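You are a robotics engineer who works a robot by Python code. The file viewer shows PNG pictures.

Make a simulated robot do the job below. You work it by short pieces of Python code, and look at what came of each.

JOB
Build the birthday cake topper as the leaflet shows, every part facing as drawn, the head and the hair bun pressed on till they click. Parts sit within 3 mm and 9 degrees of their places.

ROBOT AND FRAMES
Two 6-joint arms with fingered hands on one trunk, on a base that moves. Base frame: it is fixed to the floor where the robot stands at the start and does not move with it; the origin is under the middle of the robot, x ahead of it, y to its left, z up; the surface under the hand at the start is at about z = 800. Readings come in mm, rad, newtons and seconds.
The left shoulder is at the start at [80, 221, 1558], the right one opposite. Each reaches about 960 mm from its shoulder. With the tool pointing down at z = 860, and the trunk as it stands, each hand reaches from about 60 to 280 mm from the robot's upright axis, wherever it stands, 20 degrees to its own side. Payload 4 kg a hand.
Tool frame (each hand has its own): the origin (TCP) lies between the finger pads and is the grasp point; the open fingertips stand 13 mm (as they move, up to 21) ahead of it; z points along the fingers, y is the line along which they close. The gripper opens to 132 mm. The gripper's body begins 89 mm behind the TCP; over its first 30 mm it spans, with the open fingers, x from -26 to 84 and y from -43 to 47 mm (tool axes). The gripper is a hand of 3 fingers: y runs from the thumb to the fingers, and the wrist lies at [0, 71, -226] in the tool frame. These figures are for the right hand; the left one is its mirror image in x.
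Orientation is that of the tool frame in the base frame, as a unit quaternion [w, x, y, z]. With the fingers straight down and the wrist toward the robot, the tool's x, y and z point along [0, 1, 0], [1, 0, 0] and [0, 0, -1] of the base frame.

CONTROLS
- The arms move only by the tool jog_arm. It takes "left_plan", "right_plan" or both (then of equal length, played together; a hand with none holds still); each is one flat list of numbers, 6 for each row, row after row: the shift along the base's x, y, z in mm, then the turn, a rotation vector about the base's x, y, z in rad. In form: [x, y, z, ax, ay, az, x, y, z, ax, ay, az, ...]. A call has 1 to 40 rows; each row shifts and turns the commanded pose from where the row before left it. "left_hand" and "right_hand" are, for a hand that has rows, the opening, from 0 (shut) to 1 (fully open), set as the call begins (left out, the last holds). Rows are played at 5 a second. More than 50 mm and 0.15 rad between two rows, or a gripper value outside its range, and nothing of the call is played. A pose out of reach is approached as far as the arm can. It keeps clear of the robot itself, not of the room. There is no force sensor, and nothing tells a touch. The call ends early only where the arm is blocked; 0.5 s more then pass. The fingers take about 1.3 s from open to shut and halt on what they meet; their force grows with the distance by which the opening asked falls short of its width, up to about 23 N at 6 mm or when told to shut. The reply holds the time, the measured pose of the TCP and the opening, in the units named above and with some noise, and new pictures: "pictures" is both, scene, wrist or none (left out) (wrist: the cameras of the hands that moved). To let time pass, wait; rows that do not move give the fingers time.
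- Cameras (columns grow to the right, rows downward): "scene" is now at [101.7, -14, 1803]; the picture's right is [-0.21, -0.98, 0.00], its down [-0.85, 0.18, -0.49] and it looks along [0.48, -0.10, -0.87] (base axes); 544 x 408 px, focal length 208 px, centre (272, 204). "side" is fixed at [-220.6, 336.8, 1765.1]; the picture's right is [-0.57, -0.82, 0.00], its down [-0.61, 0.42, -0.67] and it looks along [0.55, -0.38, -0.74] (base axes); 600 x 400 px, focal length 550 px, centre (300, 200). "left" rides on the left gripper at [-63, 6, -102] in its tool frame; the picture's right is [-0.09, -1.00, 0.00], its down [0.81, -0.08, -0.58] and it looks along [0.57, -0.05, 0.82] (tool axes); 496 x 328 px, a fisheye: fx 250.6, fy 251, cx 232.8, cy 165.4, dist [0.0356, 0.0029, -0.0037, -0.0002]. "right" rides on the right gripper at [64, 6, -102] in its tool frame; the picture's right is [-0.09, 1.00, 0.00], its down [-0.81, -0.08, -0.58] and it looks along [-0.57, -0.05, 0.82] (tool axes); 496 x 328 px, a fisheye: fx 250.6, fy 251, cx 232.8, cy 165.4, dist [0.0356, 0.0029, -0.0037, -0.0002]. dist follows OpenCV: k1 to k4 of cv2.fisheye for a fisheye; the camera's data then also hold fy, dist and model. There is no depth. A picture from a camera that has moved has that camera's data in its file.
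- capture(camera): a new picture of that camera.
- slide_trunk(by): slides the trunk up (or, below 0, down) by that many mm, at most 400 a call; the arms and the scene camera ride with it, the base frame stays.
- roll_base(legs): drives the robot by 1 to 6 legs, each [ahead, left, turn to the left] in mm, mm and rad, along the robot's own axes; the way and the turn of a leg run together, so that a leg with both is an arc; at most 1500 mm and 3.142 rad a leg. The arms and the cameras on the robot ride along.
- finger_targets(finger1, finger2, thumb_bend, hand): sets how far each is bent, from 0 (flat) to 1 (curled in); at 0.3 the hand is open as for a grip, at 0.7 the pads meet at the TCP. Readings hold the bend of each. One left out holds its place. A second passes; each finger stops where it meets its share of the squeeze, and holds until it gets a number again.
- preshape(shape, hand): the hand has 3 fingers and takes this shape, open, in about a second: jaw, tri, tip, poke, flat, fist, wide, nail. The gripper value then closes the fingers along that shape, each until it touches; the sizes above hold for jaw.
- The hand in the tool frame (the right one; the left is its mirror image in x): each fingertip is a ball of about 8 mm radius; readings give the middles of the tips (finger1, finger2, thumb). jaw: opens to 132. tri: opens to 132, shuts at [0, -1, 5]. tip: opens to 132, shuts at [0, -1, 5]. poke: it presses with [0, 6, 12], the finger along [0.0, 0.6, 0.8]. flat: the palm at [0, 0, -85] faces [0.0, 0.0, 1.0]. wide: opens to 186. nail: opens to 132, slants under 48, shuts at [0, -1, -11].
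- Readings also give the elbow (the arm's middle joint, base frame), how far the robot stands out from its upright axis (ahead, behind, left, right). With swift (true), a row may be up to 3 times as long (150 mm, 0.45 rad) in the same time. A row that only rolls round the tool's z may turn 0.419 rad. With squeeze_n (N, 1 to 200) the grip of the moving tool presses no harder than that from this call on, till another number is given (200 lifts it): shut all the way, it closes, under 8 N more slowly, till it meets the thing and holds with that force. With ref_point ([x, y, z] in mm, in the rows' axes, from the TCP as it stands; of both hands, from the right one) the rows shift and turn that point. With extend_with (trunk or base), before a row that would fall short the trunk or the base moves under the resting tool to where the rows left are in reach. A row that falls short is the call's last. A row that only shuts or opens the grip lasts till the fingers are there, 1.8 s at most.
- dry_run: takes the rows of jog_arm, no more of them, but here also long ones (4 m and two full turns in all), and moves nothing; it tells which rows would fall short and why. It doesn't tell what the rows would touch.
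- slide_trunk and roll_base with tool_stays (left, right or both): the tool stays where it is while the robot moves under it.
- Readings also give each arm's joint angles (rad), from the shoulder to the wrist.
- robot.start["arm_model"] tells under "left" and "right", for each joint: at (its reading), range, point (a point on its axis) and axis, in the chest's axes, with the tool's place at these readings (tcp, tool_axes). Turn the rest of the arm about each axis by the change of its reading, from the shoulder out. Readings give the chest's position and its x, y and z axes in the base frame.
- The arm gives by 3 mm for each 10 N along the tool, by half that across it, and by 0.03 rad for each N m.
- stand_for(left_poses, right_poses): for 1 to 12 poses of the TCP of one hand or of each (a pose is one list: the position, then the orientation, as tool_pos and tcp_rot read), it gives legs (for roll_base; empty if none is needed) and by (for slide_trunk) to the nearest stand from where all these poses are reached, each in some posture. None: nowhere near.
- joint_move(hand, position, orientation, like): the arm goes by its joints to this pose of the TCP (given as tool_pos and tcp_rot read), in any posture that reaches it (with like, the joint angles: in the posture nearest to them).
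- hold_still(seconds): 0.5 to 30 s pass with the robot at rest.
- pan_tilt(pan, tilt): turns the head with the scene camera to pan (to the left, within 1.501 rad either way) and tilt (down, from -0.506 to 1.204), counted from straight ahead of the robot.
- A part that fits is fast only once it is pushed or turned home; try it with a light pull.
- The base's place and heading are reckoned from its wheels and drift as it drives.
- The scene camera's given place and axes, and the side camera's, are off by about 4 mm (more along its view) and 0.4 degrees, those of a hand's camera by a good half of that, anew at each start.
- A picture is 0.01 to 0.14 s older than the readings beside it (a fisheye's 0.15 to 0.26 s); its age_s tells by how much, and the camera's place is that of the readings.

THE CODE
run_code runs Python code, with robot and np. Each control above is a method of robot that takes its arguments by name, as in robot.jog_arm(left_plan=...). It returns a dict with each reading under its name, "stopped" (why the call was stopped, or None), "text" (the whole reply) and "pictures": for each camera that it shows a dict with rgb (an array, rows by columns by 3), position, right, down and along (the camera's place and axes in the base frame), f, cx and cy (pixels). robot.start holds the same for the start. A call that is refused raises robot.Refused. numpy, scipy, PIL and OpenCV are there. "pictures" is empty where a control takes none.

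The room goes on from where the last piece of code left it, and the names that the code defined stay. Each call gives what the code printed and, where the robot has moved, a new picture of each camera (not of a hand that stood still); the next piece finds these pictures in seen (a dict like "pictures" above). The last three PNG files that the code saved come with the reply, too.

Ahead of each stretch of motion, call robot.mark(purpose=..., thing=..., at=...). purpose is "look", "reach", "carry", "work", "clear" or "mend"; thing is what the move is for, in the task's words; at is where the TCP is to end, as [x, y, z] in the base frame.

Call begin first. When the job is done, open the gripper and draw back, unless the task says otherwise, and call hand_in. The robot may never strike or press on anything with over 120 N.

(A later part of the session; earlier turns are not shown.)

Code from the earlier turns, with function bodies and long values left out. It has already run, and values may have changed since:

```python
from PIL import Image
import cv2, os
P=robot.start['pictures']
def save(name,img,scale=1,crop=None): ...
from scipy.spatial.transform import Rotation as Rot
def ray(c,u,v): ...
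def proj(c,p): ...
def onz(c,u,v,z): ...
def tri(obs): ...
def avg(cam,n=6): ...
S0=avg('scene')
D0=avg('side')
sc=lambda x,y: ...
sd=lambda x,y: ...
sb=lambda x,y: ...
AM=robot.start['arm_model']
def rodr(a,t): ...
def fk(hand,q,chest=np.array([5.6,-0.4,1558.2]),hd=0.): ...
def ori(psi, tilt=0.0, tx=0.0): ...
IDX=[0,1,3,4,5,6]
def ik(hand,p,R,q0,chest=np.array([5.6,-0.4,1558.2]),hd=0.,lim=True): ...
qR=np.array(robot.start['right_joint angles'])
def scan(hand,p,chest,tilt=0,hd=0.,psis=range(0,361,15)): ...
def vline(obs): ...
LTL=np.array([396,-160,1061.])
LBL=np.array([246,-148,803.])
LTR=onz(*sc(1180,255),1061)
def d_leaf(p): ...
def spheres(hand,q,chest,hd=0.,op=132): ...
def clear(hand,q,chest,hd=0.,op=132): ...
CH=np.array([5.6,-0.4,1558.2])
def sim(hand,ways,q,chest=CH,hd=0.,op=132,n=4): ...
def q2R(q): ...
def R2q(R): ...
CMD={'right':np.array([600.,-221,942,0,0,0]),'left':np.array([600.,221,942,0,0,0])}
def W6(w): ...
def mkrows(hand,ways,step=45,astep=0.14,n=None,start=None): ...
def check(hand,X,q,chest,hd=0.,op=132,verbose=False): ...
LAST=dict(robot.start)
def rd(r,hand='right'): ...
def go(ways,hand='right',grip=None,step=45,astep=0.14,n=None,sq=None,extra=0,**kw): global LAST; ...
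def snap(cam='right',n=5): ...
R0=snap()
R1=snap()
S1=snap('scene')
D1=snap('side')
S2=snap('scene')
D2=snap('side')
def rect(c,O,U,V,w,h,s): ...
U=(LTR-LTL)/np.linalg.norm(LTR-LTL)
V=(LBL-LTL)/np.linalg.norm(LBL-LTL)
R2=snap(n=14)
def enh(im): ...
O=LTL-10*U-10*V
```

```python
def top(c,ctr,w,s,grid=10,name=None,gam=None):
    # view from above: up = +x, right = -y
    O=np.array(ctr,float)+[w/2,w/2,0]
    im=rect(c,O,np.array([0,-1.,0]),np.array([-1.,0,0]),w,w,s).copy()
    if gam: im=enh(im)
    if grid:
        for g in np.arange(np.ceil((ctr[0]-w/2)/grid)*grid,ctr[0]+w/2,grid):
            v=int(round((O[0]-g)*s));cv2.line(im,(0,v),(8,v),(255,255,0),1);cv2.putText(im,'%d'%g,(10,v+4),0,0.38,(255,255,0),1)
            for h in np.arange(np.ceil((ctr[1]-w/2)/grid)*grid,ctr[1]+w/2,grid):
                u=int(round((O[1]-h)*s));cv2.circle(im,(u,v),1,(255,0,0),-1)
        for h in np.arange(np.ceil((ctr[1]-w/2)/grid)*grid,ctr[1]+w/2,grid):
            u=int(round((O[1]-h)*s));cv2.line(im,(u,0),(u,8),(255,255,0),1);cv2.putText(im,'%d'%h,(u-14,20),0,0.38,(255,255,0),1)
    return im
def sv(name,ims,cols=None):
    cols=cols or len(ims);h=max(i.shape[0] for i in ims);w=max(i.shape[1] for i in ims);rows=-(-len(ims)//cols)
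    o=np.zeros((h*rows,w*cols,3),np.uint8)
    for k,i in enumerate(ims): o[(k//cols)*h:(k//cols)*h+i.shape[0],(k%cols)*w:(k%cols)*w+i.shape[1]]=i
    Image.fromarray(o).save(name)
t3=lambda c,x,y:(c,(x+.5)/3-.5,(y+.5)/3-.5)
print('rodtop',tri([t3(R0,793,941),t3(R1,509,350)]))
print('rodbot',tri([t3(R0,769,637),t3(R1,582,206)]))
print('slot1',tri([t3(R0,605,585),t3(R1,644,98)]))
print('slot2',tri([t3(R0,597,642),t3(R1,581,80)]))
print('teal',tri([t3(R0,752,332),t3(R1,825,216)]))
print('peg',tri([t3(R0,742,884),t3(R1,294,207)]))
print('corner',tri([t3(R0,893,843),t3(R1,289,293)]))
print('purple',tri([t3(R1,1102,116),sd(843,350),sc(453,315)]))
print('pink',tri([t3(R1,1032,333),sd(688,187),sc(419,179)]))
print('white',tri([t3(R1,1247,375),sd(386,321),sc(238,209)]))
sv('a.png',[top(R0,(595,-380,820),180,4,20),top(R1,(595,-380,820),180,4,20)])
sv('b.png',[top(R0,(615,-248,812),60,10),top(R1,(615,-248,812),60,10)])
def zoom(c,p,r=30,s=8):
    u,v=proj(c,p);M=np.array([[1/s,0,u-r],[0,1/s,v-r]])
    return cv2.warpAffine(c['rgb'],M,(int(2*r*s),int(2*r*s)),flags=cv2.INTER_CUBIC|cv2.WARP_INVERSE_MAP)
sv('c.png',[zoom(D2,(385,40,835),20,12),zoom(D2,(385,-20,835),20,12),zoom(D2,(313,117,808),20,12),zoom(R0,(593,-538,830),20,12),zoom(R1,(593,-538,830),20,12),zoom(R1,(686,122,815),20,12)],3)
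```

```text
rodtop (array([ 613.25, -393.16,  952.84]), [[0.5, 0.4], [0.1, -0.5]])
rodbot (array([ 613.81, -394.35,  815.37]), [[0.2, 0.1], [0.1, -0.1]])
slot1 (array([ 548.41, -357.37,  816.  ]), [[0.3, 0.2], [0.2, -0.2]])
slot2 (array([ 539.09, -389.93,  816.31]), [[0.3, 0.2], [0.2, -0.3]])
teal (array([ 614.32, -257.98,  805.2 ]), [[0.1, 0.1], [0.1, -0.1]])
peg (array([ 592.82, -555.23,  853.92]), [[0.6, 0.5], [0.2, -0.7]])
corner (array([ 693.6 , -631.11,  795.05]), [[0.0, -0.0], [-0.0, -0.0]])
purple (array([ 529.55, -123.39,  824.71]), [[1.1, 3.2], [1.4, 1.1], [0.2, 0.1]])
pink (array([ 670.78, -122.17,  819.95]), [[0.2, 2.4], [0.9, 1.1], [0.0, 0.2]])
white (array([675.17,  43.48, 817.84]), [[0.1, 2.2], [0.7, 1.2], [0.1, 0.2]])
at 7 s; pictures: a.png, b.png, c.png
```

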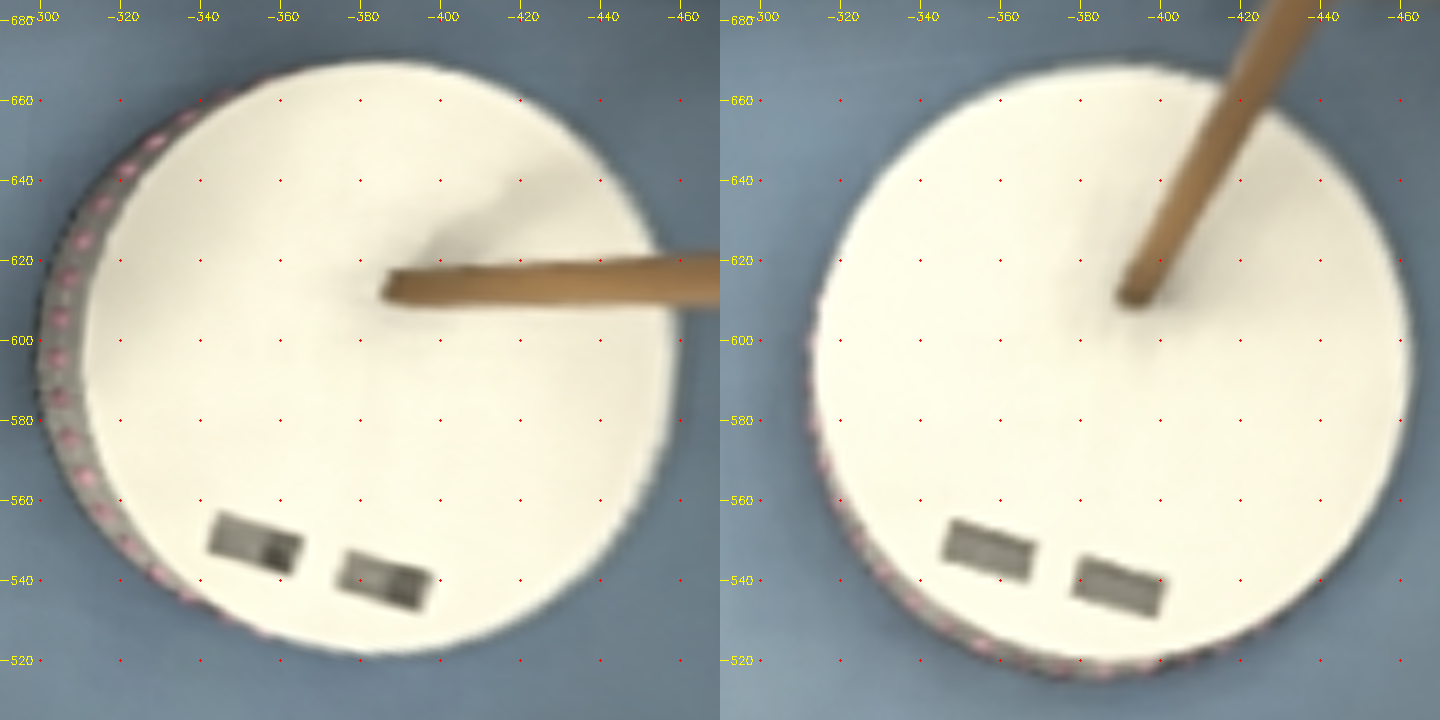

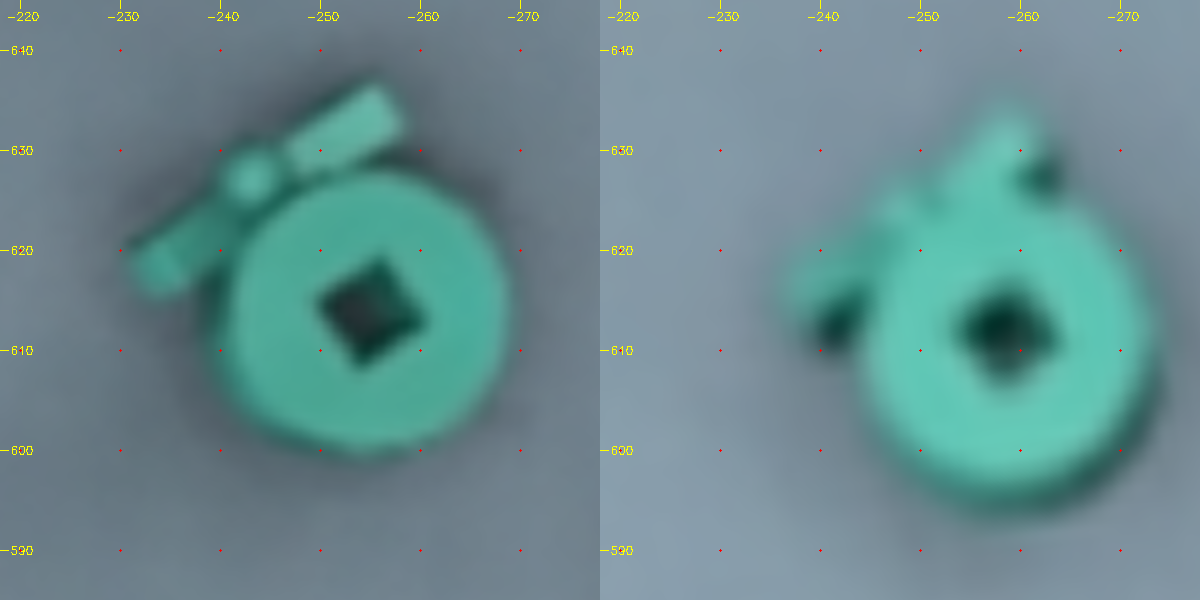

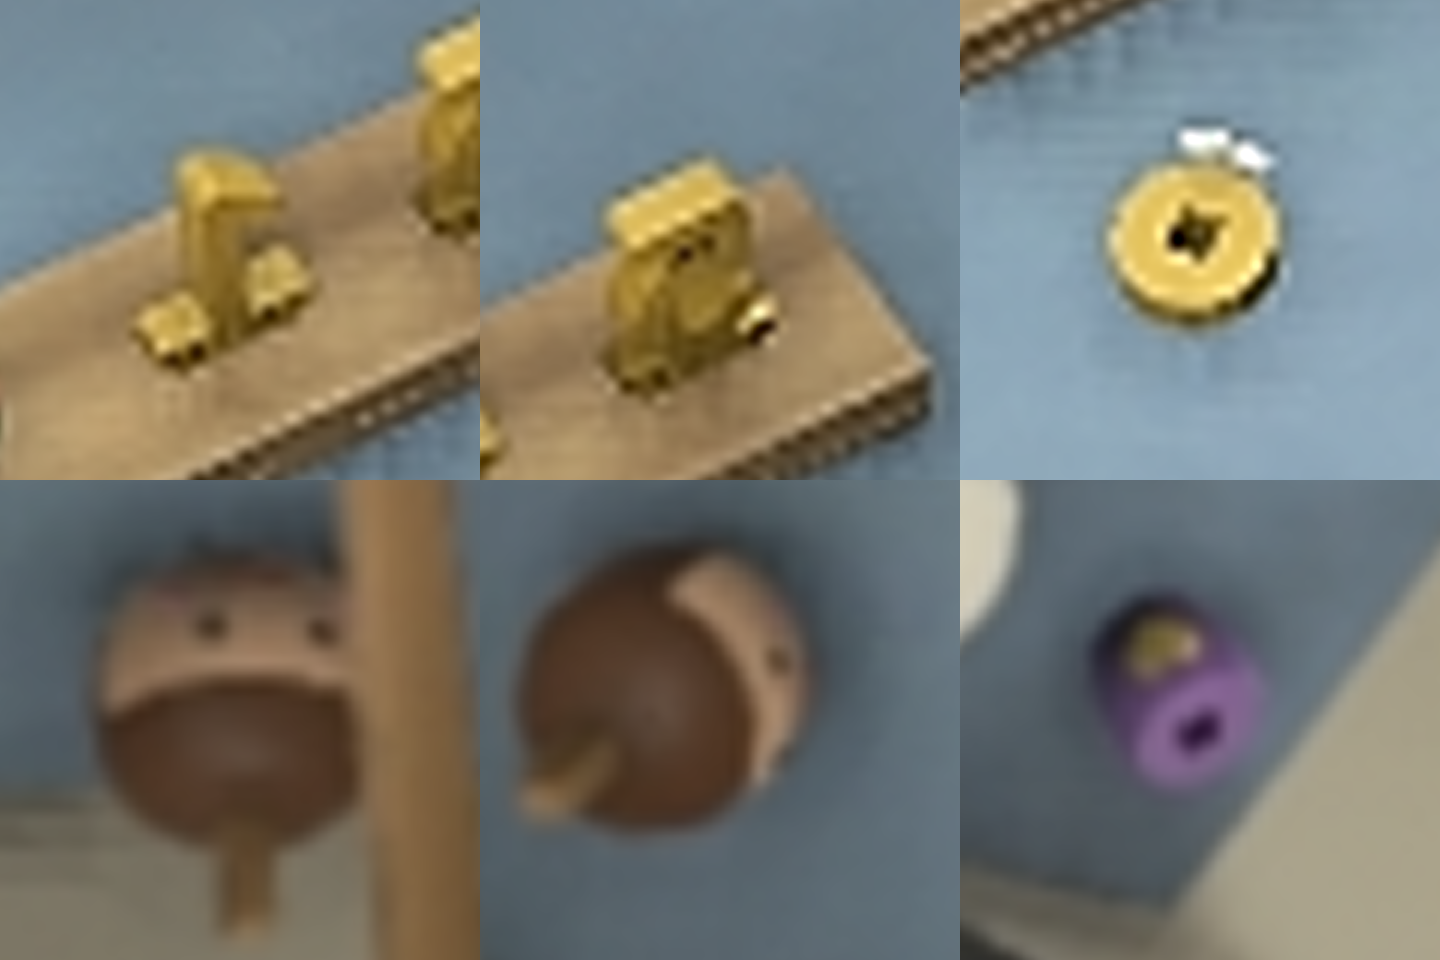

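```python
LTL=np.array([396,-160,1058.]);LTR=np.array([368,-590,1058.])
def solve(hand,pose,chest,hd=0.):
    # continue in yaw from a neutral heading so that the branch is the one reached by jogging
    pose=W6(pose);s=1 if hand=='right' else -1
    sh=np.array(chest[:2])+rodr([0,0,1],hd)[:2,:2]@np.array([74,-221*s])
    d=pose[:2]-sh;a0=np.degrees(np.arctan2(d[1],d[0]))
    q=np.array([-s*(np.radians(a0)-hd),0.3,0,1.2,0,-2.0,0])
    n=int(abs(pose[3]-a0)/30)+2
    for t in np.linspace(0,1,n):
        q,e=ik(hand,pose[:3],ori(a0+(pose[3]-a0)*t,pose[4]*t,pose[5]*t),q,chest,hd,lim=False)
    rg=np.array(AM[hand]['range']);m=np.minimum(q-rg[:,0],rg[:,1]-q)[IDX]
    m[2]=min(m[2],q[3]-0.35)
    return q,e,m.min(),IDX[m.argmin()]
poses=dict(pu=(530,-124,808,90,22),puP=(613,-394,828,90,22),puH=(613,-394,980,90,22),pi=(671,-122,808,100,22),wh=(675,43,806,130,0),whP=(613,-394,880,100,0),te=(614,-258,802,-54),teP=(613,-394,897,74),teH=(613,-394,975,74),bo=(686,121,812,145),ar=(539,124,802,0),arP=(613,-394,932,-196),arH=(613,-394,975,-196),he=(593,-555,815,50),heP=(613,-394,950,136),cr=(313,116,802,235),crP=(613,-394,1010,74),n1=(385,40,840,-4),n5=(385,-20,840,-4),n1P=(548,-357,845,-196),n5P=(539,-390,845,-196),n5w=(385,-20,840,-94))
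def table(ch,hd=0,names=None):
    for k,p in poses.items():
        if names and k not in names: continue
        q,e,m,j=solve('right',p,np.array(ch,float),hd)
        print(k,q[IDX],'err',round(e,1),'margin',round(m,2),j,clear('right',q,np.array(ch,float),hd,50))
table([140,60,1520])
```

```text
pu [-0.44 -0.27  1.56 -0.8  -1.38 -0.8 ] err 0.0 margin 0.62 5 [190. 328.  22.]
puP [ 0.48 -0.03  1.39 -0.65 -0.82 -1.59] err 0.0 margin 1.04 3 [ 90. 161. -18.]
puH [ 0.48 -0.07  1.88 -0.49 -1.2  -1.87] err 0.0 margin 0.68 3 [ 90. 161.  57.]
pi [-0.26  0.04  1.25 -0.82 -1.14 -1.05] err 0.0 margin 0.87 5 [ 44. 358.   8.]
wh [-0.56  0.41  0.79 -0.75 -1.2  -1.43] err 0.0 margin 0.44 3 [ 21. 358.  91.]
whP [ 0.4   0.11  1.44 -0.62 -1.19 -2.02] err 0.0 margin 0.81 5 [ 60. 163.  16.]
te [ 0.34  0.33  0.9   0.39 -1.81  0.58] err 0.1 margin 0.19 5 [ 11. 251.  24.]
teP [ 0.38  0.18  1.39 -0.7  -1.51 -1.65] err 0.0 margin 0.5 5 [ 33. 163.  22.]
teH [ 0.38  0.19  1.61 -0.7  -1.68 -1.79] err 0.0 margin 0.32 5 [ 33. 163.  42.]
bo [-0.66  0.58  0.51 -0.8  -1.03 -1.46] err 0.0 margin 0.16 3 [  7. 358. 149.]
ar [-0.63  0.41  0.77  0.4  -1.77  0.59] err 0.1 margin 0.24 5 [ 84. 358.  99.]
arP [ 0.58  0.03  1.68  0.22 -1.05  2.8 ] err 0.0 margin 0.2 6 [ 42. 138.  41.]
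arH [ 0.58  0.04  1.79  0.2  -1.17  2.83] err 0.0 margin 0.17 6 [ 42. 138.  49.]
he [ 0.68  0.71  0.29 -0.78 -1.15 -1.16] err 4.1 margin -0.06 3 [ 19.  11. 107.]
heP [ 0.49  0.03  1.73 -0.2  -1.09 -2.83] err 0.0 margin 0.17 6 [ 52. 155.  42.]
cr [-1.32 -0.35  1.65 -0.37 -0.67 -2.57] err 0.1 margin 0.44 6 [358. 267. 117.]
crP [ 0.38  0.2   1.69 -0.71 -1.76 -1.86] err 0.0 margin 0.25 5 [ 33. 163.  47.]
n1 [-0.69 -0.17  1.62  0.5  -1.95  0.82] err 0.0 margin 0.05 5 [232. 341.  71.]
n5 [-0.52 -0.26  1.69  0.41 -2.02  0.65] err 0.2 margin -0.01 5 [228. 327.  44.]
n1P [ 0.59 -0.15  1.61  0.27 -0.81  2.71] err 0.0 margin 0.29 6 [109. 171. -14.]
n5P [ 0.69 -0.12  1.58  0.35 -0.84  2.58] err 0.0 margin 0.42 6 [116. 138. -15.]
n5w [-0.4  -0.5   1.86  0.69 -1.11  1.81] err 0.0 margin 0.65 1 [265. 292.  15.]
at 7 s; pictures: none, as the robot has not moved
```

```python
def spheres(hand,q,chest,hd=0.,op=132):
    P_,R_,pts,axs=fk(hand,q,chest,hd);S=[];s=1 if hand=='right' else -1
    for t in np.linspace(0,1,6): S.append((*(pts[2]*(1-t)+pts[3]*t),70,0))
    for t,r in [(-75,58),(-50,56),(-25,52),(0,48),(25,36),(50,33),(75,33),(100,33),(125,33),(150,36),(175,44),(200,48)]: S.append((*(pts[4]-axs[4]*t*s*(1 if hand=='right' else 1)*(-1)),r,1))
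    S.append((*pts[5],54,2));S.append((*pts[6],40,2))
    for p,r in [((0,0,-115),44),((s*64,6,-110),26),((0,op/2+8,0),12),((0,-op/2-8,0),12),((12,op/4+35,-45),16),((-12,op/4+35,-45),16),((0,-op/4-35,-45),16)]:
        S.append((*(P_+R_@np.array(p,float)),r,3))
    return np.array(S)
def overlay(c,S,crop,s=4):
    im=cv2.resize(c['rgb'][crop[1]:crop[3],crop[0]:crop[2]],None,fx=s,fy=s,interpolation=cv2.INTER_CUBIC)
    for x in S:
        u,v=proj(c,x[:3]);d=(x[:3]-c['position'])@c['along']
        cv2.circle(im,(int((u-crop[0]+.5)*s),int((v-crop[1]+.5)*s)),int(x[3]*c['f']/d*s),(255,0,0),1)
    return im
S=spheres('right',np.array(R1['read']['right_joint angles']),np.array(R1['read']['chest position']))
sv('a.png',[overlay(D1,S,(280,0,500,220)),overlay(S1,S,(250,130,430,330))])
S=spheres('right',qR,CH)
sv('b.png',[overlay(D0,S,(260,0,480,180)),overlay(S0,S,(250,120,430,300))])
```

```text
at 7 s; pictures: a.png, b.png
```

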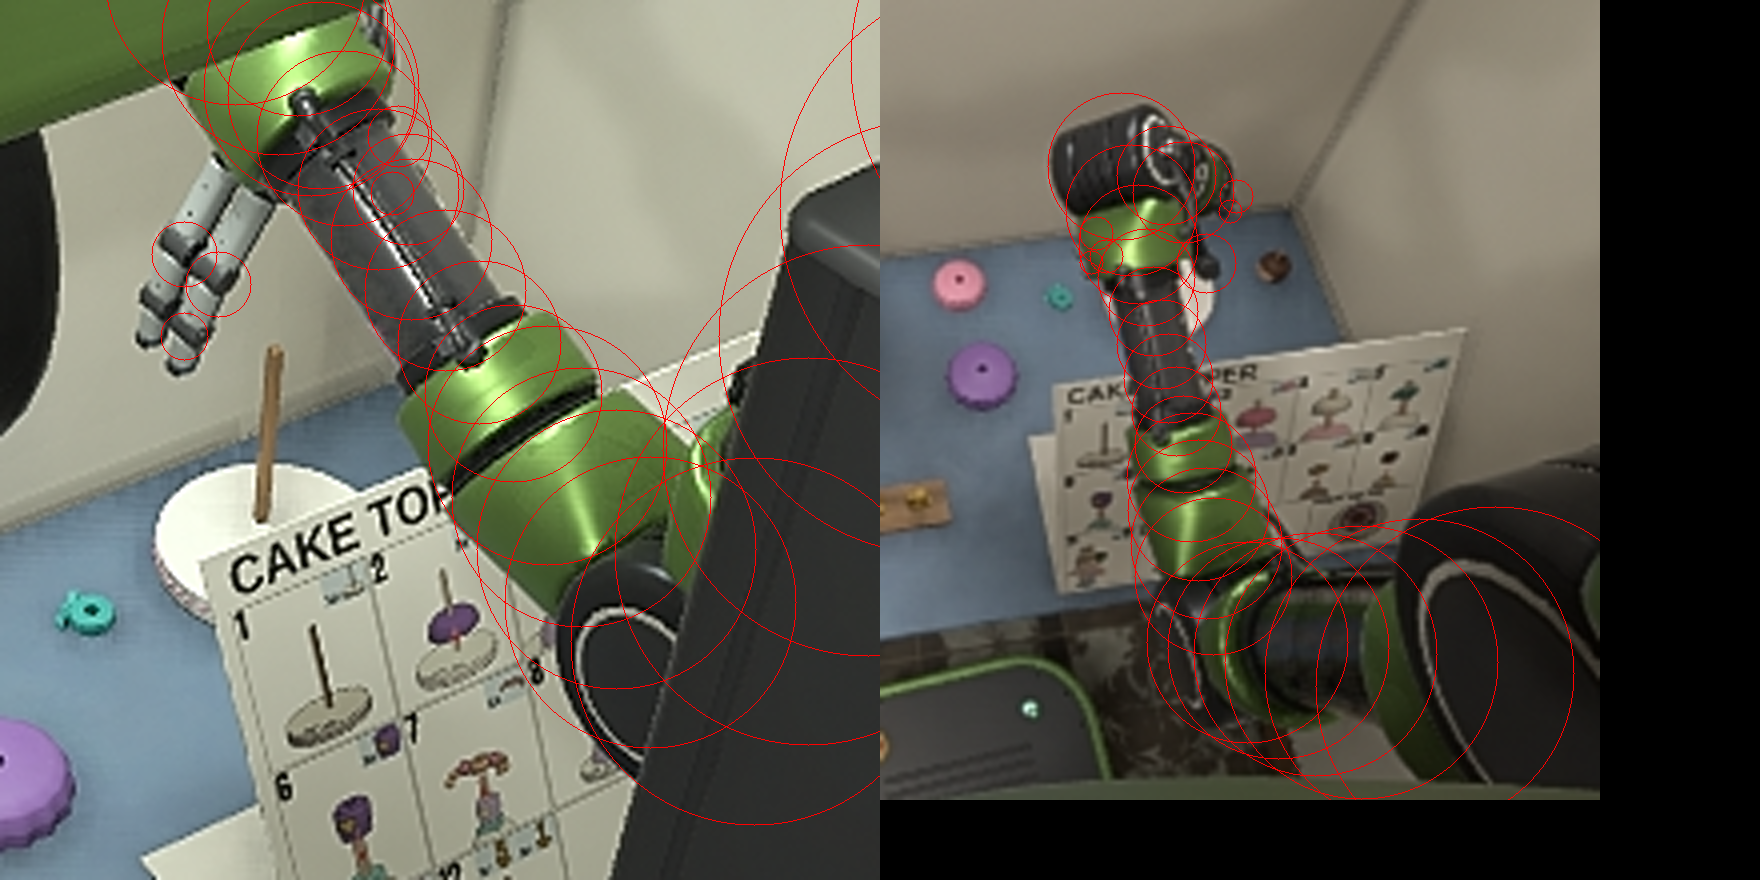

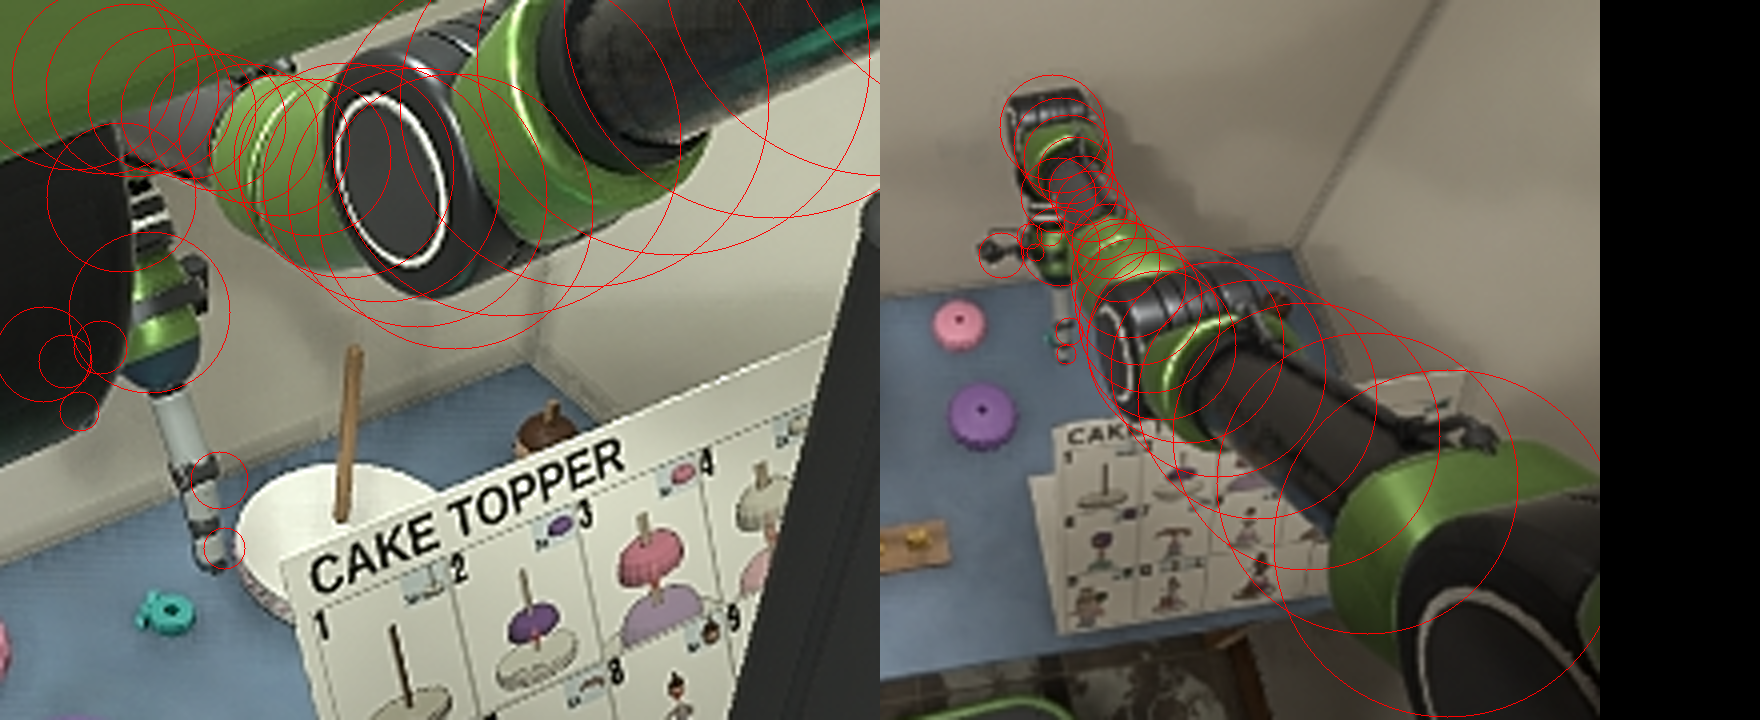

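```python
import time
def ranges(bx,by,hd=0,hand='right',ps=None):
    out={}
    for k,p in (ps or poses).items():
        ok=[];best=-99
        for z in (1410,1440,1470,1500,1530,1560,1585):
            ch=np.array([bx,by,z],float)
            q,e,m,j=solve(hand,p,ch,hd);c=clear(hand,q,ch,hd,50)
            if e<1 and m>0.05:
                best=max(best,c[2])
                if c[2]>=22: ok.append(z)
        out[k]='%d-%d'%(ok[0],ok[-1]) if ok else 'NO(%d)'%best
    return out
t0=time.time()
for b in [(140,60),(160,0),(200,60),(100,0),(200,140),(140,140)]:
    print(b,' '.join(k+':'+v for k,v in ranges(*b).items()))
print(time.time()-t0)
```

```text
(140, 60) pu:1410-1585 puP:NO(13) puH:1500-1585 pi:1560-1585 wh:1440-1530 whP:1560-1585 te:1530-1560 teP:1560-1585 teH:1530-1585 bo:1410-1500 ar:1470-1530 arP:1530-1585 arH:1500-1585 he:1500-1500 heP:1530-1585 cr:1410-1585 crP:1530-1585 n1:1530-1585 n5:1560-1585 n1P:NO(10) n5P:NO(9) n5w:NO(18)
(160, 0) pu:NO(21) puP:NO(8) puH:1470-1585 pi:1585-1585 wh:1500-1530 whP:1560-1585 te:1560-1585 teP:1560-1585 teH:1530-1585 bo:1410-1470 ar:1470-1530 arP:1500-1585 arH:1530-1585 he:1530-1560 heP:1530-1585 cr:1410-1585 crP:1530-1585 n1:1500-1585 n5:1530-1585 n1P:NO(8) n5P:NO(6) n5w:NO(17)
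(200, 60) pu:1500-1585 puP:NO(12) puH:1500-1585 pi:NO(14) wh:1500-1585 whP:1560-1585 te:1560-1585 teP:1560-1585 teH:1560-1585 bo:1440-1560 ar:1500-1585 arP:1530-1585 arH:1530-1585 he:1530-1530 heP:1530-1585 cr:1440-1585 crP:1560-1585 n1:1500-1585 n5:1530-1585 n1P:NO(14) n5P:NO(13) n5w:NO(17)
(100, 0) pu:1500-1585 puP:NO(10) puH:1470-1585 pi:1560-1585 wh:1440-1470 whP:1560-1585 te:1530-1530 teP:1530-1585 teH:1530-1585 bo:1410-1440 ar:1440-1470 arP:NO(-99) arH:NO(-99) he:1500-1500 heP:1500-1585 cr:1410-1585 crP:1530-1585 n1:1530-1585 n5:1560-1585 n1P:NO(-99) n5P:NO(4) n5w:NO(18)
(200, 140) pu:1410-1585 puP:1585-1585 puH:1530-1585 pi:1410-1560 wh:1410-1585 whP:1560-1585 te:1560-1585 teP:1560-1585 teH:1560-1585 bo:1410-1585 ar:1530-1585 arP:1530-1585 arH:1530-1585 he:1470-1470 heP:NO(-99) cr:1410-1585 crP:1530-1585 n1:1530-1585 n5:1560-1585 n1P:NO(19) n5P:NO(19) n5w:NO(17)
(140, 140) pu:1410-1585 puP:1585-1585 puH:1500-1585 pi:1410-1585 wh:1410-1585 whP:1560-1585 te:1530-1530 teP:1530-1585 teH:1530-1585 bo:1410-1560 ar:1530-1585 arP:1530-1585 arH:1500-1585 he:NO(0) heP:NO(-99) cr:1410-1585 crP:1530-1585 n1:1560-1585 n5:1585-1585 n1P:NO(16) n5P:NO(15) n5w:NO(17)
55.70211458206177
at 7 s; pictures: none, as the robot has not moved
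```

```python
sv('a.png',[cv2.resize(S2['rgb'][270:335,205:365],None,fx=8,fy=8,interpolation=cv2.INTER_CUBIC)])
sv('b.png',[cv2.resize(D2['rgb'][250:400,140:440],None,fx=5,fy=5,interpolation=cv2.INTER_CUBIC)])
PL=dict(pu=(530,-124,808,-100,-22),puP=(613,-394,828,-106,-22),puP2=(613,-394,828,-170,-22),puP3=(613,-394,828,-220,-22),pi=(671,-122,808,-100,-22),wh=(675,43,806,-110,0),whP=(613,-394,880,-130,0),te=(614,-258,802,-54),teP=(613,-394,897,74),teH=(613,-394,975,74),bo=(686,121,812,145),ar=(539,124,802,0),arP=(613,-394,932,-196),arH=(613,-394,975,-196),he=(593,-555,815,-210),heP=(613,-394,950,-124),cr=(313,116,802,60),crP=(613,-394,1000,-106),n1=(385,40,840,-4),n5=(385,-20,840,-4),n1P=(548,-357,845,-196),n5P=(539,-390,845,-196),n5w=(385,-20,840,86),n5wP=(539,-390,845,-106))
for b in [(150,-125),(200,-125),(260,-125)]:
    print('L',b,' '.join(k+':'+v for k,v in ranges(*b,hand='left',ps=PL).items()))
    print('R',b,' '.join(k+':'+v for k,v in ranges(*b,ps={k:poses[k] for k in ['pu','puP','pi','te','teP','he','heP']}).items()))
```

```text
L (150, -125) pu:NO(-10) puP:NO(-2) puP2:1530-1530 puP3:NO(-99) pi:1410-1560 wh:1410-1585 whP:1410-1410 te:NO(-99) teP:1440-1530 teH:1440-1585 bo:1410-1585 ar:1560-1585 arP:1470-1585 arH:1470-1585 he:NO(-99) heP:1470-1470 cr:1500-1585 crP:NO(-99) n1:1585-1585 n5:1585-1585 n1P:1530-1530 n5P:NO(13) n5w:1410-1585 n5wP:NO(-99)
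R (150, -125) pu:NO(2) puP:NO(6) pi:1560-1560 te:1560-1585 teP:1560-1585 he:1560-1585 heP:1500-1585
L (200, -125) pu:NO(-6) puP:NO(10) puP2:1530-1560 puP3:NO(-99) pi:1410-1585 wh:1410-1585 whP:1440-1470 te:1470-1470 teP:1440-1560 teH:1440-1585 bo:1410-1585 ar:1560-1585 arP:1500-1585 arH:1530-1585 he:NO(-99) heP:1440-1500 cr:1500-1585 crP:1530-1530 n1:1560-1585 n5:1560-1585 n1P:1560-1585 n5P:1530-1560 n5w:1410-1585 n5wP:1440-1440
R (200, -125) pu:NO(-8) puP:NO(7) pi:1560-1585 te:1585-1585 teP:1560-1585 he:1560-1585 heP:1500-1585
L (260, -125) pu:NO(-4) puP:1470-1470 puP2:1530-1585 puP3:1440-1500 pi:1410-1560 wh:1410-1585 whP:1440-1500 te:1500-1500 teP:1410-1585 teH:1410-1585 bo:1410-1585 ar:1560-1585 arP:1500-1585 arH:1470-1585 he:NO(-99) heP:1500-1560 cr:1470-1585 crP:1585-1585 n1:1530-1585 n5:1500-1585 n1P:1530-1585 n5P:1530-1585 n5w:1410-1585 n5wP:1470-1470
R (260, -125) pu:NO(-11) puP:NO(12) pi:NO(19) te:1585-1585 teP:1560-1585 he:1585-1585 heP:1500-1585
at 7 s; pictures: a.png, b.png
```

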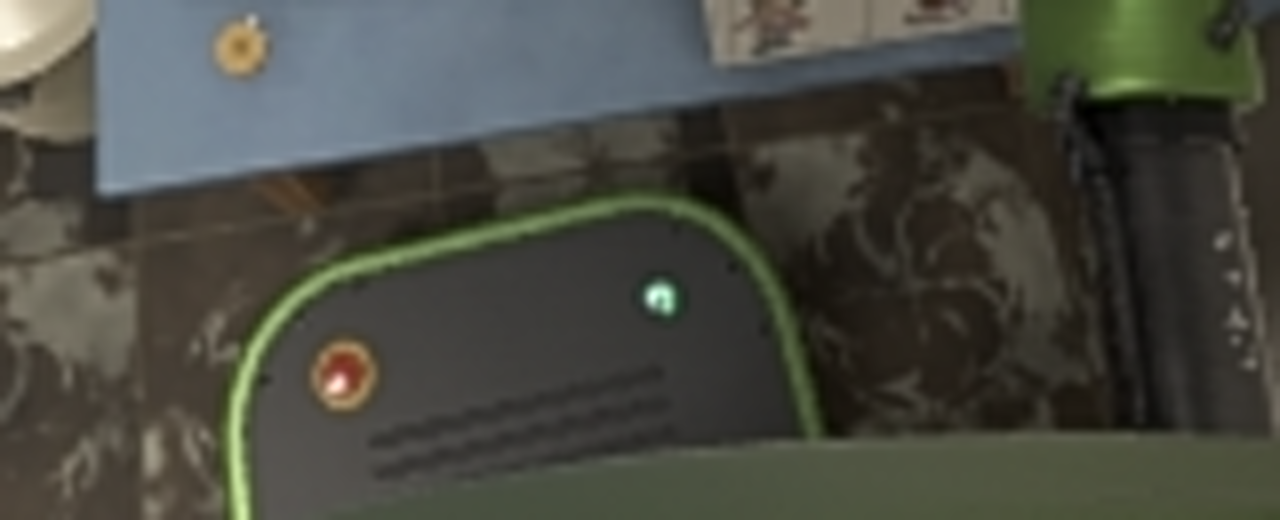

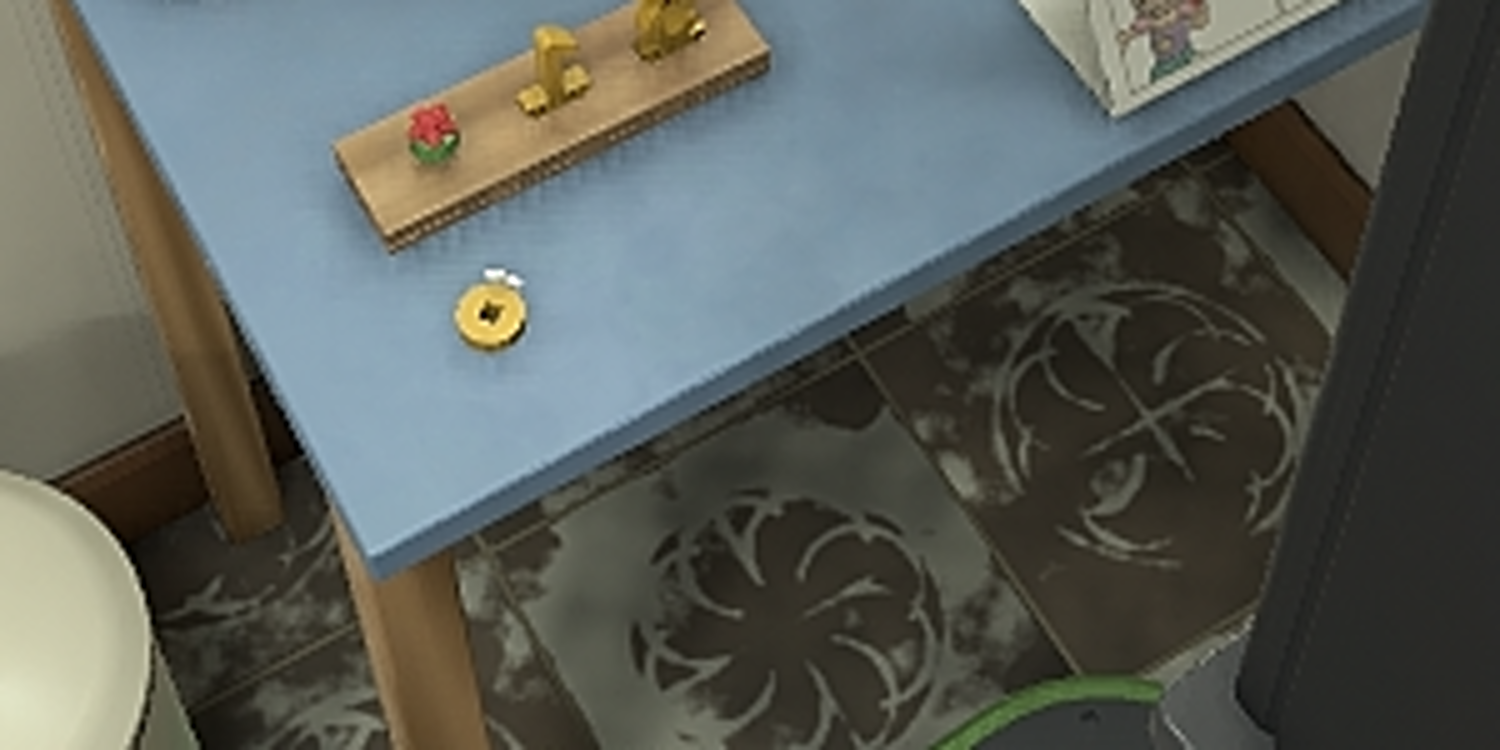

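```python
s8=lambda x,y:(S2,205+(x+.5)/8-.5,270+(y+.5)/8-.5)
d5=lambda x,y:(D2,140+(x+.5)/5-.5,250+(y+.5)/5-.5)
print('front-left leg foot',onz(*s8(305,210),0),onz(*s8(325,190),0),'rear-left',onz(*d5(228,540),0),onz(*d5(282,525),0))
print('FL leg edges', [onz(*d5(x,y),700).round() for x,y in [(340,545),(455,560)]])
print('table corner',onz(*d5(372,555),795),onz(*s8(100,195),795))
print('base FR corner',tri([s8(700,205),d5(1130,685)]))
for z in (200,280,340): print(z,[onz(*s8(x,y),z).round()[:2] for x,y in [(225,440),(250,330),(330,265),(480,230),(650,195),(750,240),(820,420)]])
print('right leg',[onz(*sc(x,y),0).round() for x,y in [(810,672),(790,655),(850,652)]])
sv('a.png',[cv2.resize(S0['rgb'][260:335,305:365],None,fx=12,fy=12,interpolation=cv2.INTER_CUBIC)])
r=R2['read'];Rr=q2R(r['right_tcp_rot']);print(Rr.T@(R2['position']-r['right_tool_pos']),Rr.T@R2['along'],Rr.T@R2['right'])
r=R1['read'];Rr=q2R(r['right_tcp_rot']);print(Rr.T@(R1['position']-r['right_tool_pos']),Rr.T@R1['along'],Rr.T@R1['right'])
r=robot.start;Rr=q2R(r['right_tcp_rot']);print(Rr.T@(R0['position']-r['right_tool_pos']),Rr.T@R0['along'],Rr.T@R0['right'],R0['position'],P['right']['position'])
print(robot.capture(camera='right')['text'])
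```

```text
front-left leg foot [318.92 177.05   0.  ] [333.   154.85   0.  ] rear-left [714.66 170.33   0.  ] [703.47 134.64   0.  ]
FL leg edges [array([315., 199., 700.]), array([283., 163., 700.])]
table corner [257.15 203.45 795.  ] [253.18 203.89 795.  ]
base FR corner (array([ 217.21, -186.46,  243.57]), [[0.7, 0.6], [-2.0, -0.4]])
200 [array([133., 246.]), array([210., 215.]), array([246., 141.]), array([246.,   7.]), array([ 242., -146.]), array([ 189., -223.]), array([  43., -243.])]
280 [array([132., 233.]), array([205., 204.]), array([239., 133.]), array([239.,   6.]), array([ 235., -139.]), array([ 184., -213.]), array([  46., -232.])]
340 [array([130., 223.]), array([201., 195.]), array([233., 127.]), array([233.,   6.]), array([ 230., -134.]), array([ 181., -205.]), array([  48., -223.])]
right leg [array([ 267., -577.,    0.]), array([ 294., -558.,    0.]), array([ 281., -640.,    0.])]
[  64.09    7.89 -101.62] [-0.57 -0.05  0.82] [-0.09  1.    0.  ]
[  64.5     6.14 -100.32] [-0.57 -0.05  0.82] [-0.09  1.    0.  ]
[  64.04    5.06 -101.72] [-0.57 -0.05  0.82] [-0.09  1.   -0.  ] [ 605.7 -157.3 1043.9] [ 605.7 -157.3 1043.9]
taken
at 7 s; pictures: a.png
```

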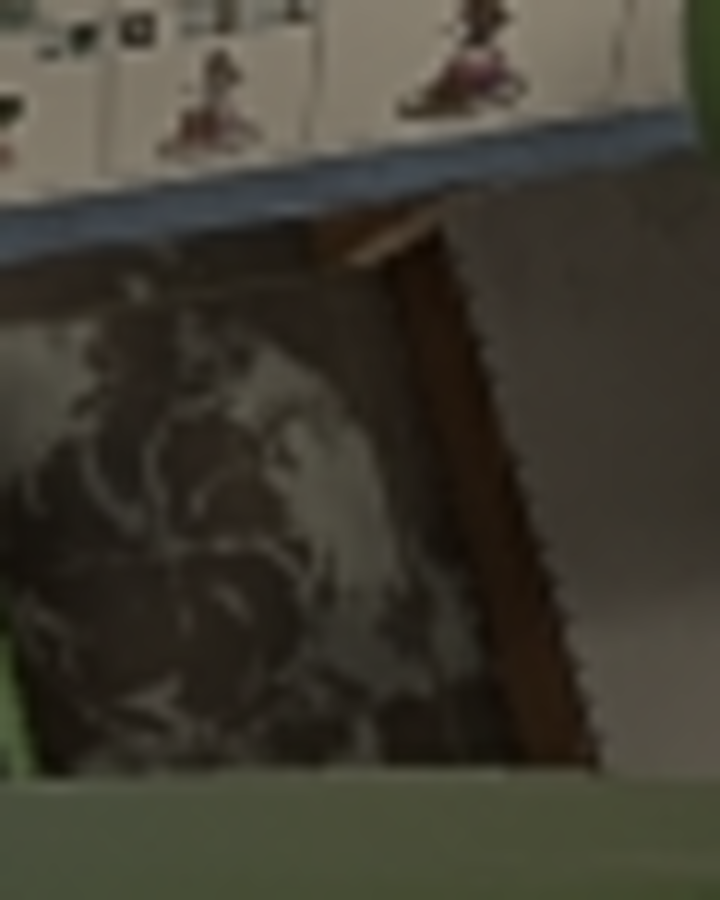

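```python
for z in (250,300,350): print(z,onz(*d5(1237,690),z).round(),onz(*d5(1152,720),z).round(),onz(*d5(1250,625),z).round())
for z in (1500,1600,1650): print(z,onz(D2,478,48,z).round(),onz(D2,520,76,z).round(),onz(D2,600,30,z).round())
sv('a.png',[cv2.resize(enh(D2['rgb'][0:400,300:600]),None,fx=3,fy=3,interpolation=cv2.INTER_CUBIC)])
```

```text
250 [ 174. -236.  250.] [ 188. -185.  250.] [ 199. -268.  250.]
300 [ 161. -217.  300.] [ 175. -168.  300.] [ 185. -248.  300.]
350 [ 148. -198.  350.] [ 161. -151.  350.] [ 172. -228.  350.]
1500 [  35.  -27. 1500.] [ -14.  -25. 1500.] [  -7. -139. 1500.]
1600 [ -62.  110. 1600.] [ -92.  112. 1600.] [ -88.   40. 1600.]
1650 [-110.  179. 1650.] [-131.  180. 1650.] [-128.  130. 1650.]
at 7 s; pictures: a.png
```

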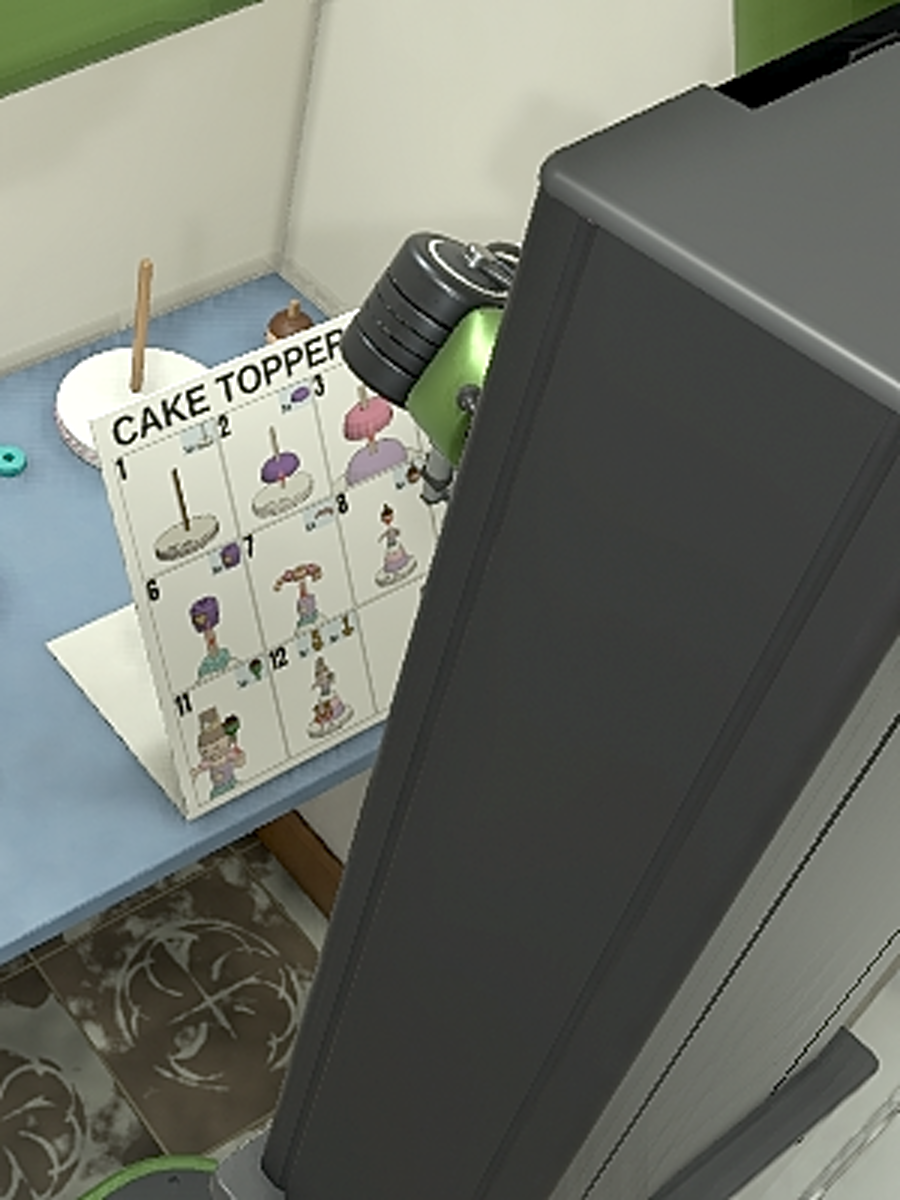

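```python
def ranges(bx,by,hd=0,hand='right',ps=None,zs=range(1285,1590,25),need=22):
    out={}
    for k,p in (ps or poses).items():
        ok=[];best=-99;bz=0
        for z in zs:
            ch=np.array([bx,by,z],float)
            q,e,m,j=solve(hand,p,ch,hd);c=clear(hand,q,ch,hd,50)
            if e>1 and ok: break
            if e<1 and m>0.05:
                if c[2]>best: best=c[2];bz=z
                if c[2]>=need: ok.append(z)
        out[k]=('%d-%d'%(ok[0],ok[-1]) if ok else 'NO')+'(%d@%d)'%(best,bz)
    return out
PY={k:poses[k] for k in ['pu','puP','pi','wh','whP','te','teP','bo','ar','arP','he','heP','cr','n1','n1P','n5P']}
PY['puP']=(613,-394,828,74,18);PY['pi']=(671,-122,808,100,0);PY['cr']=(313,116,802,60);PY['crP']=(613,-394,1000,-106)
for b in [(5,0),(30,60),(30,-80)]:
    print(b,' '.join(k+':'+v for k,v in ranges(*b,ps=PY).items()))
```

```text
(5, 0) pu:1360-1585(43@1585) puP:1535-1560(51@1560) pi:NO(5@1410) wh:1285-1360(61@1360) whP:1510-1585(112@1585) te:NO(6@1435) teP:1510-1560(110@1560) bo:1285-1285(74@1285) ar:NO(-99@0) arP:NO(-99@0) he:NO(-3@1385) heP:1485-1585(100@1585) cr:1510-1560(209@1560) n1:1535-1585(115@1585) n1P:NO(-99@0) n5P:NO(-99@0) crP:1460-1585(134@1585)
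(30, 60) pu:1285-1585(47@1585) puP:1560-1560(44@1560) pi:1460-1460(33@1460) wh:1285-1435(91@1435) whP:1510-1585(100@1585) te:1460-1460(35@1460) teP:1510-1560(98@1560) bo:1285-1385(107@1385) ar:1435-1435(101@1435) arP:1485-1585(90@1585) he:NO(-24@1360) heP:1485-1585(96@1585) cr:1535-1585(206@1585) n1:1560-1585(120@1585) n1P:NO(11@1585) n5P:NO(8@1585) crP:1485-1585(138@1585)
(30, -80) pu:1560-1585(30@1585) puP:1560-1585(54@1585) pi:NO(7@1410) wh:NO(20@1310) whP:1585-1585(80@1585) te:1485-1485(42@1485) teP:1510-1585(104@1585) bo:NO(-99@0) ar:NO(-99@0) arP:NO(-99@0) he:NO(17@1460) heP:1485-1585(91@1585) cr:1485-1485(152@1485) n1:1485-1585(107@1585) n1P:NO(-99@0) n5P:NO(-99@0) crP:1485-1585(109@1585)
at 7 s; pictures: none, as the robot has not moved
```

```python
def virt(ways,b,hand='left'):
    bx,by,h=b;Rz=rodr([0,0,1],-np.radians(h));out=[]
    for w in ways:
        w=W6(w);out.append(np.r_[Rz@(w[:3]-[bx,by,0]),w[3]-h,w[4:]])
    return out
def longrows(hand,ways,astep=35,step=150):
    W=[CMD[hand]]+[W6(w) for w in ways];rows=[];idx=[]
    for a,b in zip(W[:-1],W[1:]):
        n=max(1,int(np.ceil(np.linalg.norm(b[3:]-a[3:])/astep)),int(np.ceil(np.linalg.norm(b[:3]-a[:3])/step)))
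        for k in range(n):
            u=a+(b-a)*k/n;v=a+(b-a)*(k+1)/n
            rows.append(np.r_[v[:3]-u[:3],Rot.from_matrix(ori(*v[3:])@ori(*u[3:]).T).as_rotvec()])
        idx.append(len(rows))
    return np.array(rows),idx
def dry(hand,ways):
    rows,idx=longrows(hand,ways)
    t=robot.dry_run(**{hand+'_plan':rows.ravel().tolist()})['text'].split('\n')[0]
    return idx,t[:230]
for b in [(200,-120,0),(205,-110,-10)]:
    print(b)
    for name,w in dict(crownA=[(560,116,860,-20),(400,116,850,40),(313,116,802,60)],crownB=[(560,116,860,-20),(400,116,850,-90),(313,116,802,-115)],crownC=[(560,116,860,-20),(313,116,850,-30),(313,116,802,-30)],n1=[(560,116,860,-20),(385,40,840,-4)],n5=[(560,116,860,-20),(385,-20,840,-4)],bq=[(560,116,860,-20),(387,97,830,-90)],bq2=[(560,116,860,-20),(387,97,830,70)],pu=[(600,100,900,-80),(530,-124,808,-160,-18),(580,-200,980,-170,-18),(613,-394,980,-170,-18),(613,-394,828,-170,-18)]).items():
        print(' ',name,dry('left',virt(w,b)))
```

```text
(200, -120, 0)
  crownA ([2, 4, 5], 'left hand would fall short: row 1, 2, 3, 4, 5 (row 1: joint 5 at its end (1 is at the shoulder); short by 125.0 mm and 0.175 rad; no clear posture reaches the last pose from here; it does with the base 100.0 mm ahead and 0.0 to th')
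  crownB ([2, 4, 5], 'left hand would fall short: row 1, 2, 3, 4, 5 (row 1: joint 5 at its end (1 is at the shoulder); short by 125.0 mm and 0.175 rad; another posture of the arm reaches the last pose; with extend_with the robot looks for a place from ')
  crownC ([2, 4, 5], 'left hand would fall short: row 1, 2, 3, 4, 5 (row 1: joint 5 at its end (1 is at the shoulder); short by 125.0 mm and 0.175 rad; another posture of the arm reaches the last pose; with extend_with the robot looks for a place from ')
  n1 ([2, 4], 'left hand would fall short: row 1, 2, 3, 4 (row 1: joint 5 at its end (1 is at the shoulder); short by 125.0 mm and 0.175 rad; another posture of the arm reaches the last pose; with extend_with the robot looks for a place from whi')
  n5 ([2, 4], 'left hand would fall short: row 1, 2, 3, 4 (row 1: joint 5 at its end (1 is at the shoulder); short by 125.0 mm and 0.175 rad; another posture of the arm reaches the last pose; with extend_with the robot looks for a place from whi')
  bq ([2, 4], 'left hand would fall short: row 1, 2, 3, 4 (row 1: joint 5 at its end (1 is at the shoulder); short by 125.0 mm and 0.175 rad; another posture of the arm reaches the last pose; with extend_with the robot looks for a place from whi')
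  bq2 ([2, 5], 'left hand would fall short: row 1, 2, 3, 4, 5 (row 1: joint 5 at its end (1 is at the shoulder); short by 125.0 mm and 0.175 rad; no clear posture reaches the last pose from here; it does with the base 71.0 mm ahead and 71.0 to th')
  pu ([3, 6, 8, 10, 12], 'left hand would fall short: row 1, 2, 3, 4, 5 (row 1: joint 5 at its end (1 is at the shoulder); short by 67.0 mm and 0.454 rad; another posture of the arm reaches the last pose; with extend_with the robot looks for a place from w')
(205, -110, -10)
  crownA ([3, 5, 6], 'left hand would fall short: row 1, 2, 3, 4, 5, 6 (row 1: joint 5 at its end (1 is at the shoulder); short by 100.0 mm and 0.052 rad; another posture of the arm reaches the last pose; with extend_with the robot looks for a place fr')
  crownB ([3, 5, 6], 'left hand would fall short: row 1, 2, 3, 4, 5, 6 (row 1: joint 5 at its end (1 is at the shoulder); short by 100.0 mm and 0.052 rad; no clear posture reaches the last pose from here; it does with the base 0.0 mm ahead and 100.0 to')
  crownC ([3, 5, 6], 'left hand would fall short: row 1, 2, 3, 4, 5, 6 (row 1: joint 5 at its end (1 is at the shoulder); short by 100.0 mm and 0.052 rad; another posture of the arm reaches the last pose; with extend_with the robot looks for a place fr')
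  n1 ([3, 5], 'left hand would fall short: row 1, 2, 3, 4, 5 (row 1: joint 5 at its end (1 is at the shoulder); short by 100.0 mm and 0.052 rad; another posture of the arm reaches the last pose; with extend_with the robot looks for a place from ')
  n5 ([3, 5], 'left hand would fall short: row 1, 2, 3, 4, 5 (row 1: joint 5 at its end (1 is at the shoulder); short by 100.0 mm and 0.052 rad; another posture of the arm reaches the last pose; with extend_with the robot looks for a place from ')
  bq ([3, 5], 'left hand would fall short: row 1, 2, 3, 4, 5 (row 1: joint 5 at its end (1 is at the shoulder); short by 100.0 mm and 0.052 rad; another posture of the arm reaches the last pose; with extend_with the robot looks for a place from ')
  bq2 ([3, 6], 'left hand would fall short: row 1, 2, 3, 4, 5, 6 (row 1: joint 5 at its end (1 is at the shoulder); short by 100.0 mm and 0.052 rad; no clear posture reaches the last pose from here; it does with the base 100.0 mm ahead and 0.0 to')
  pu ([2, 5, 7, 9, 11], 'left hand would fall short: row 1, 2, 3, 4, 5 (row 1: joint 5 at its end (1 is at the shoulder); short by 127.0 mm and 0.593 rad; another posture of the arm reaches the last pose; with extend_with the robot looks for a place from ')
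at 7 s; pictures: scene, side
```

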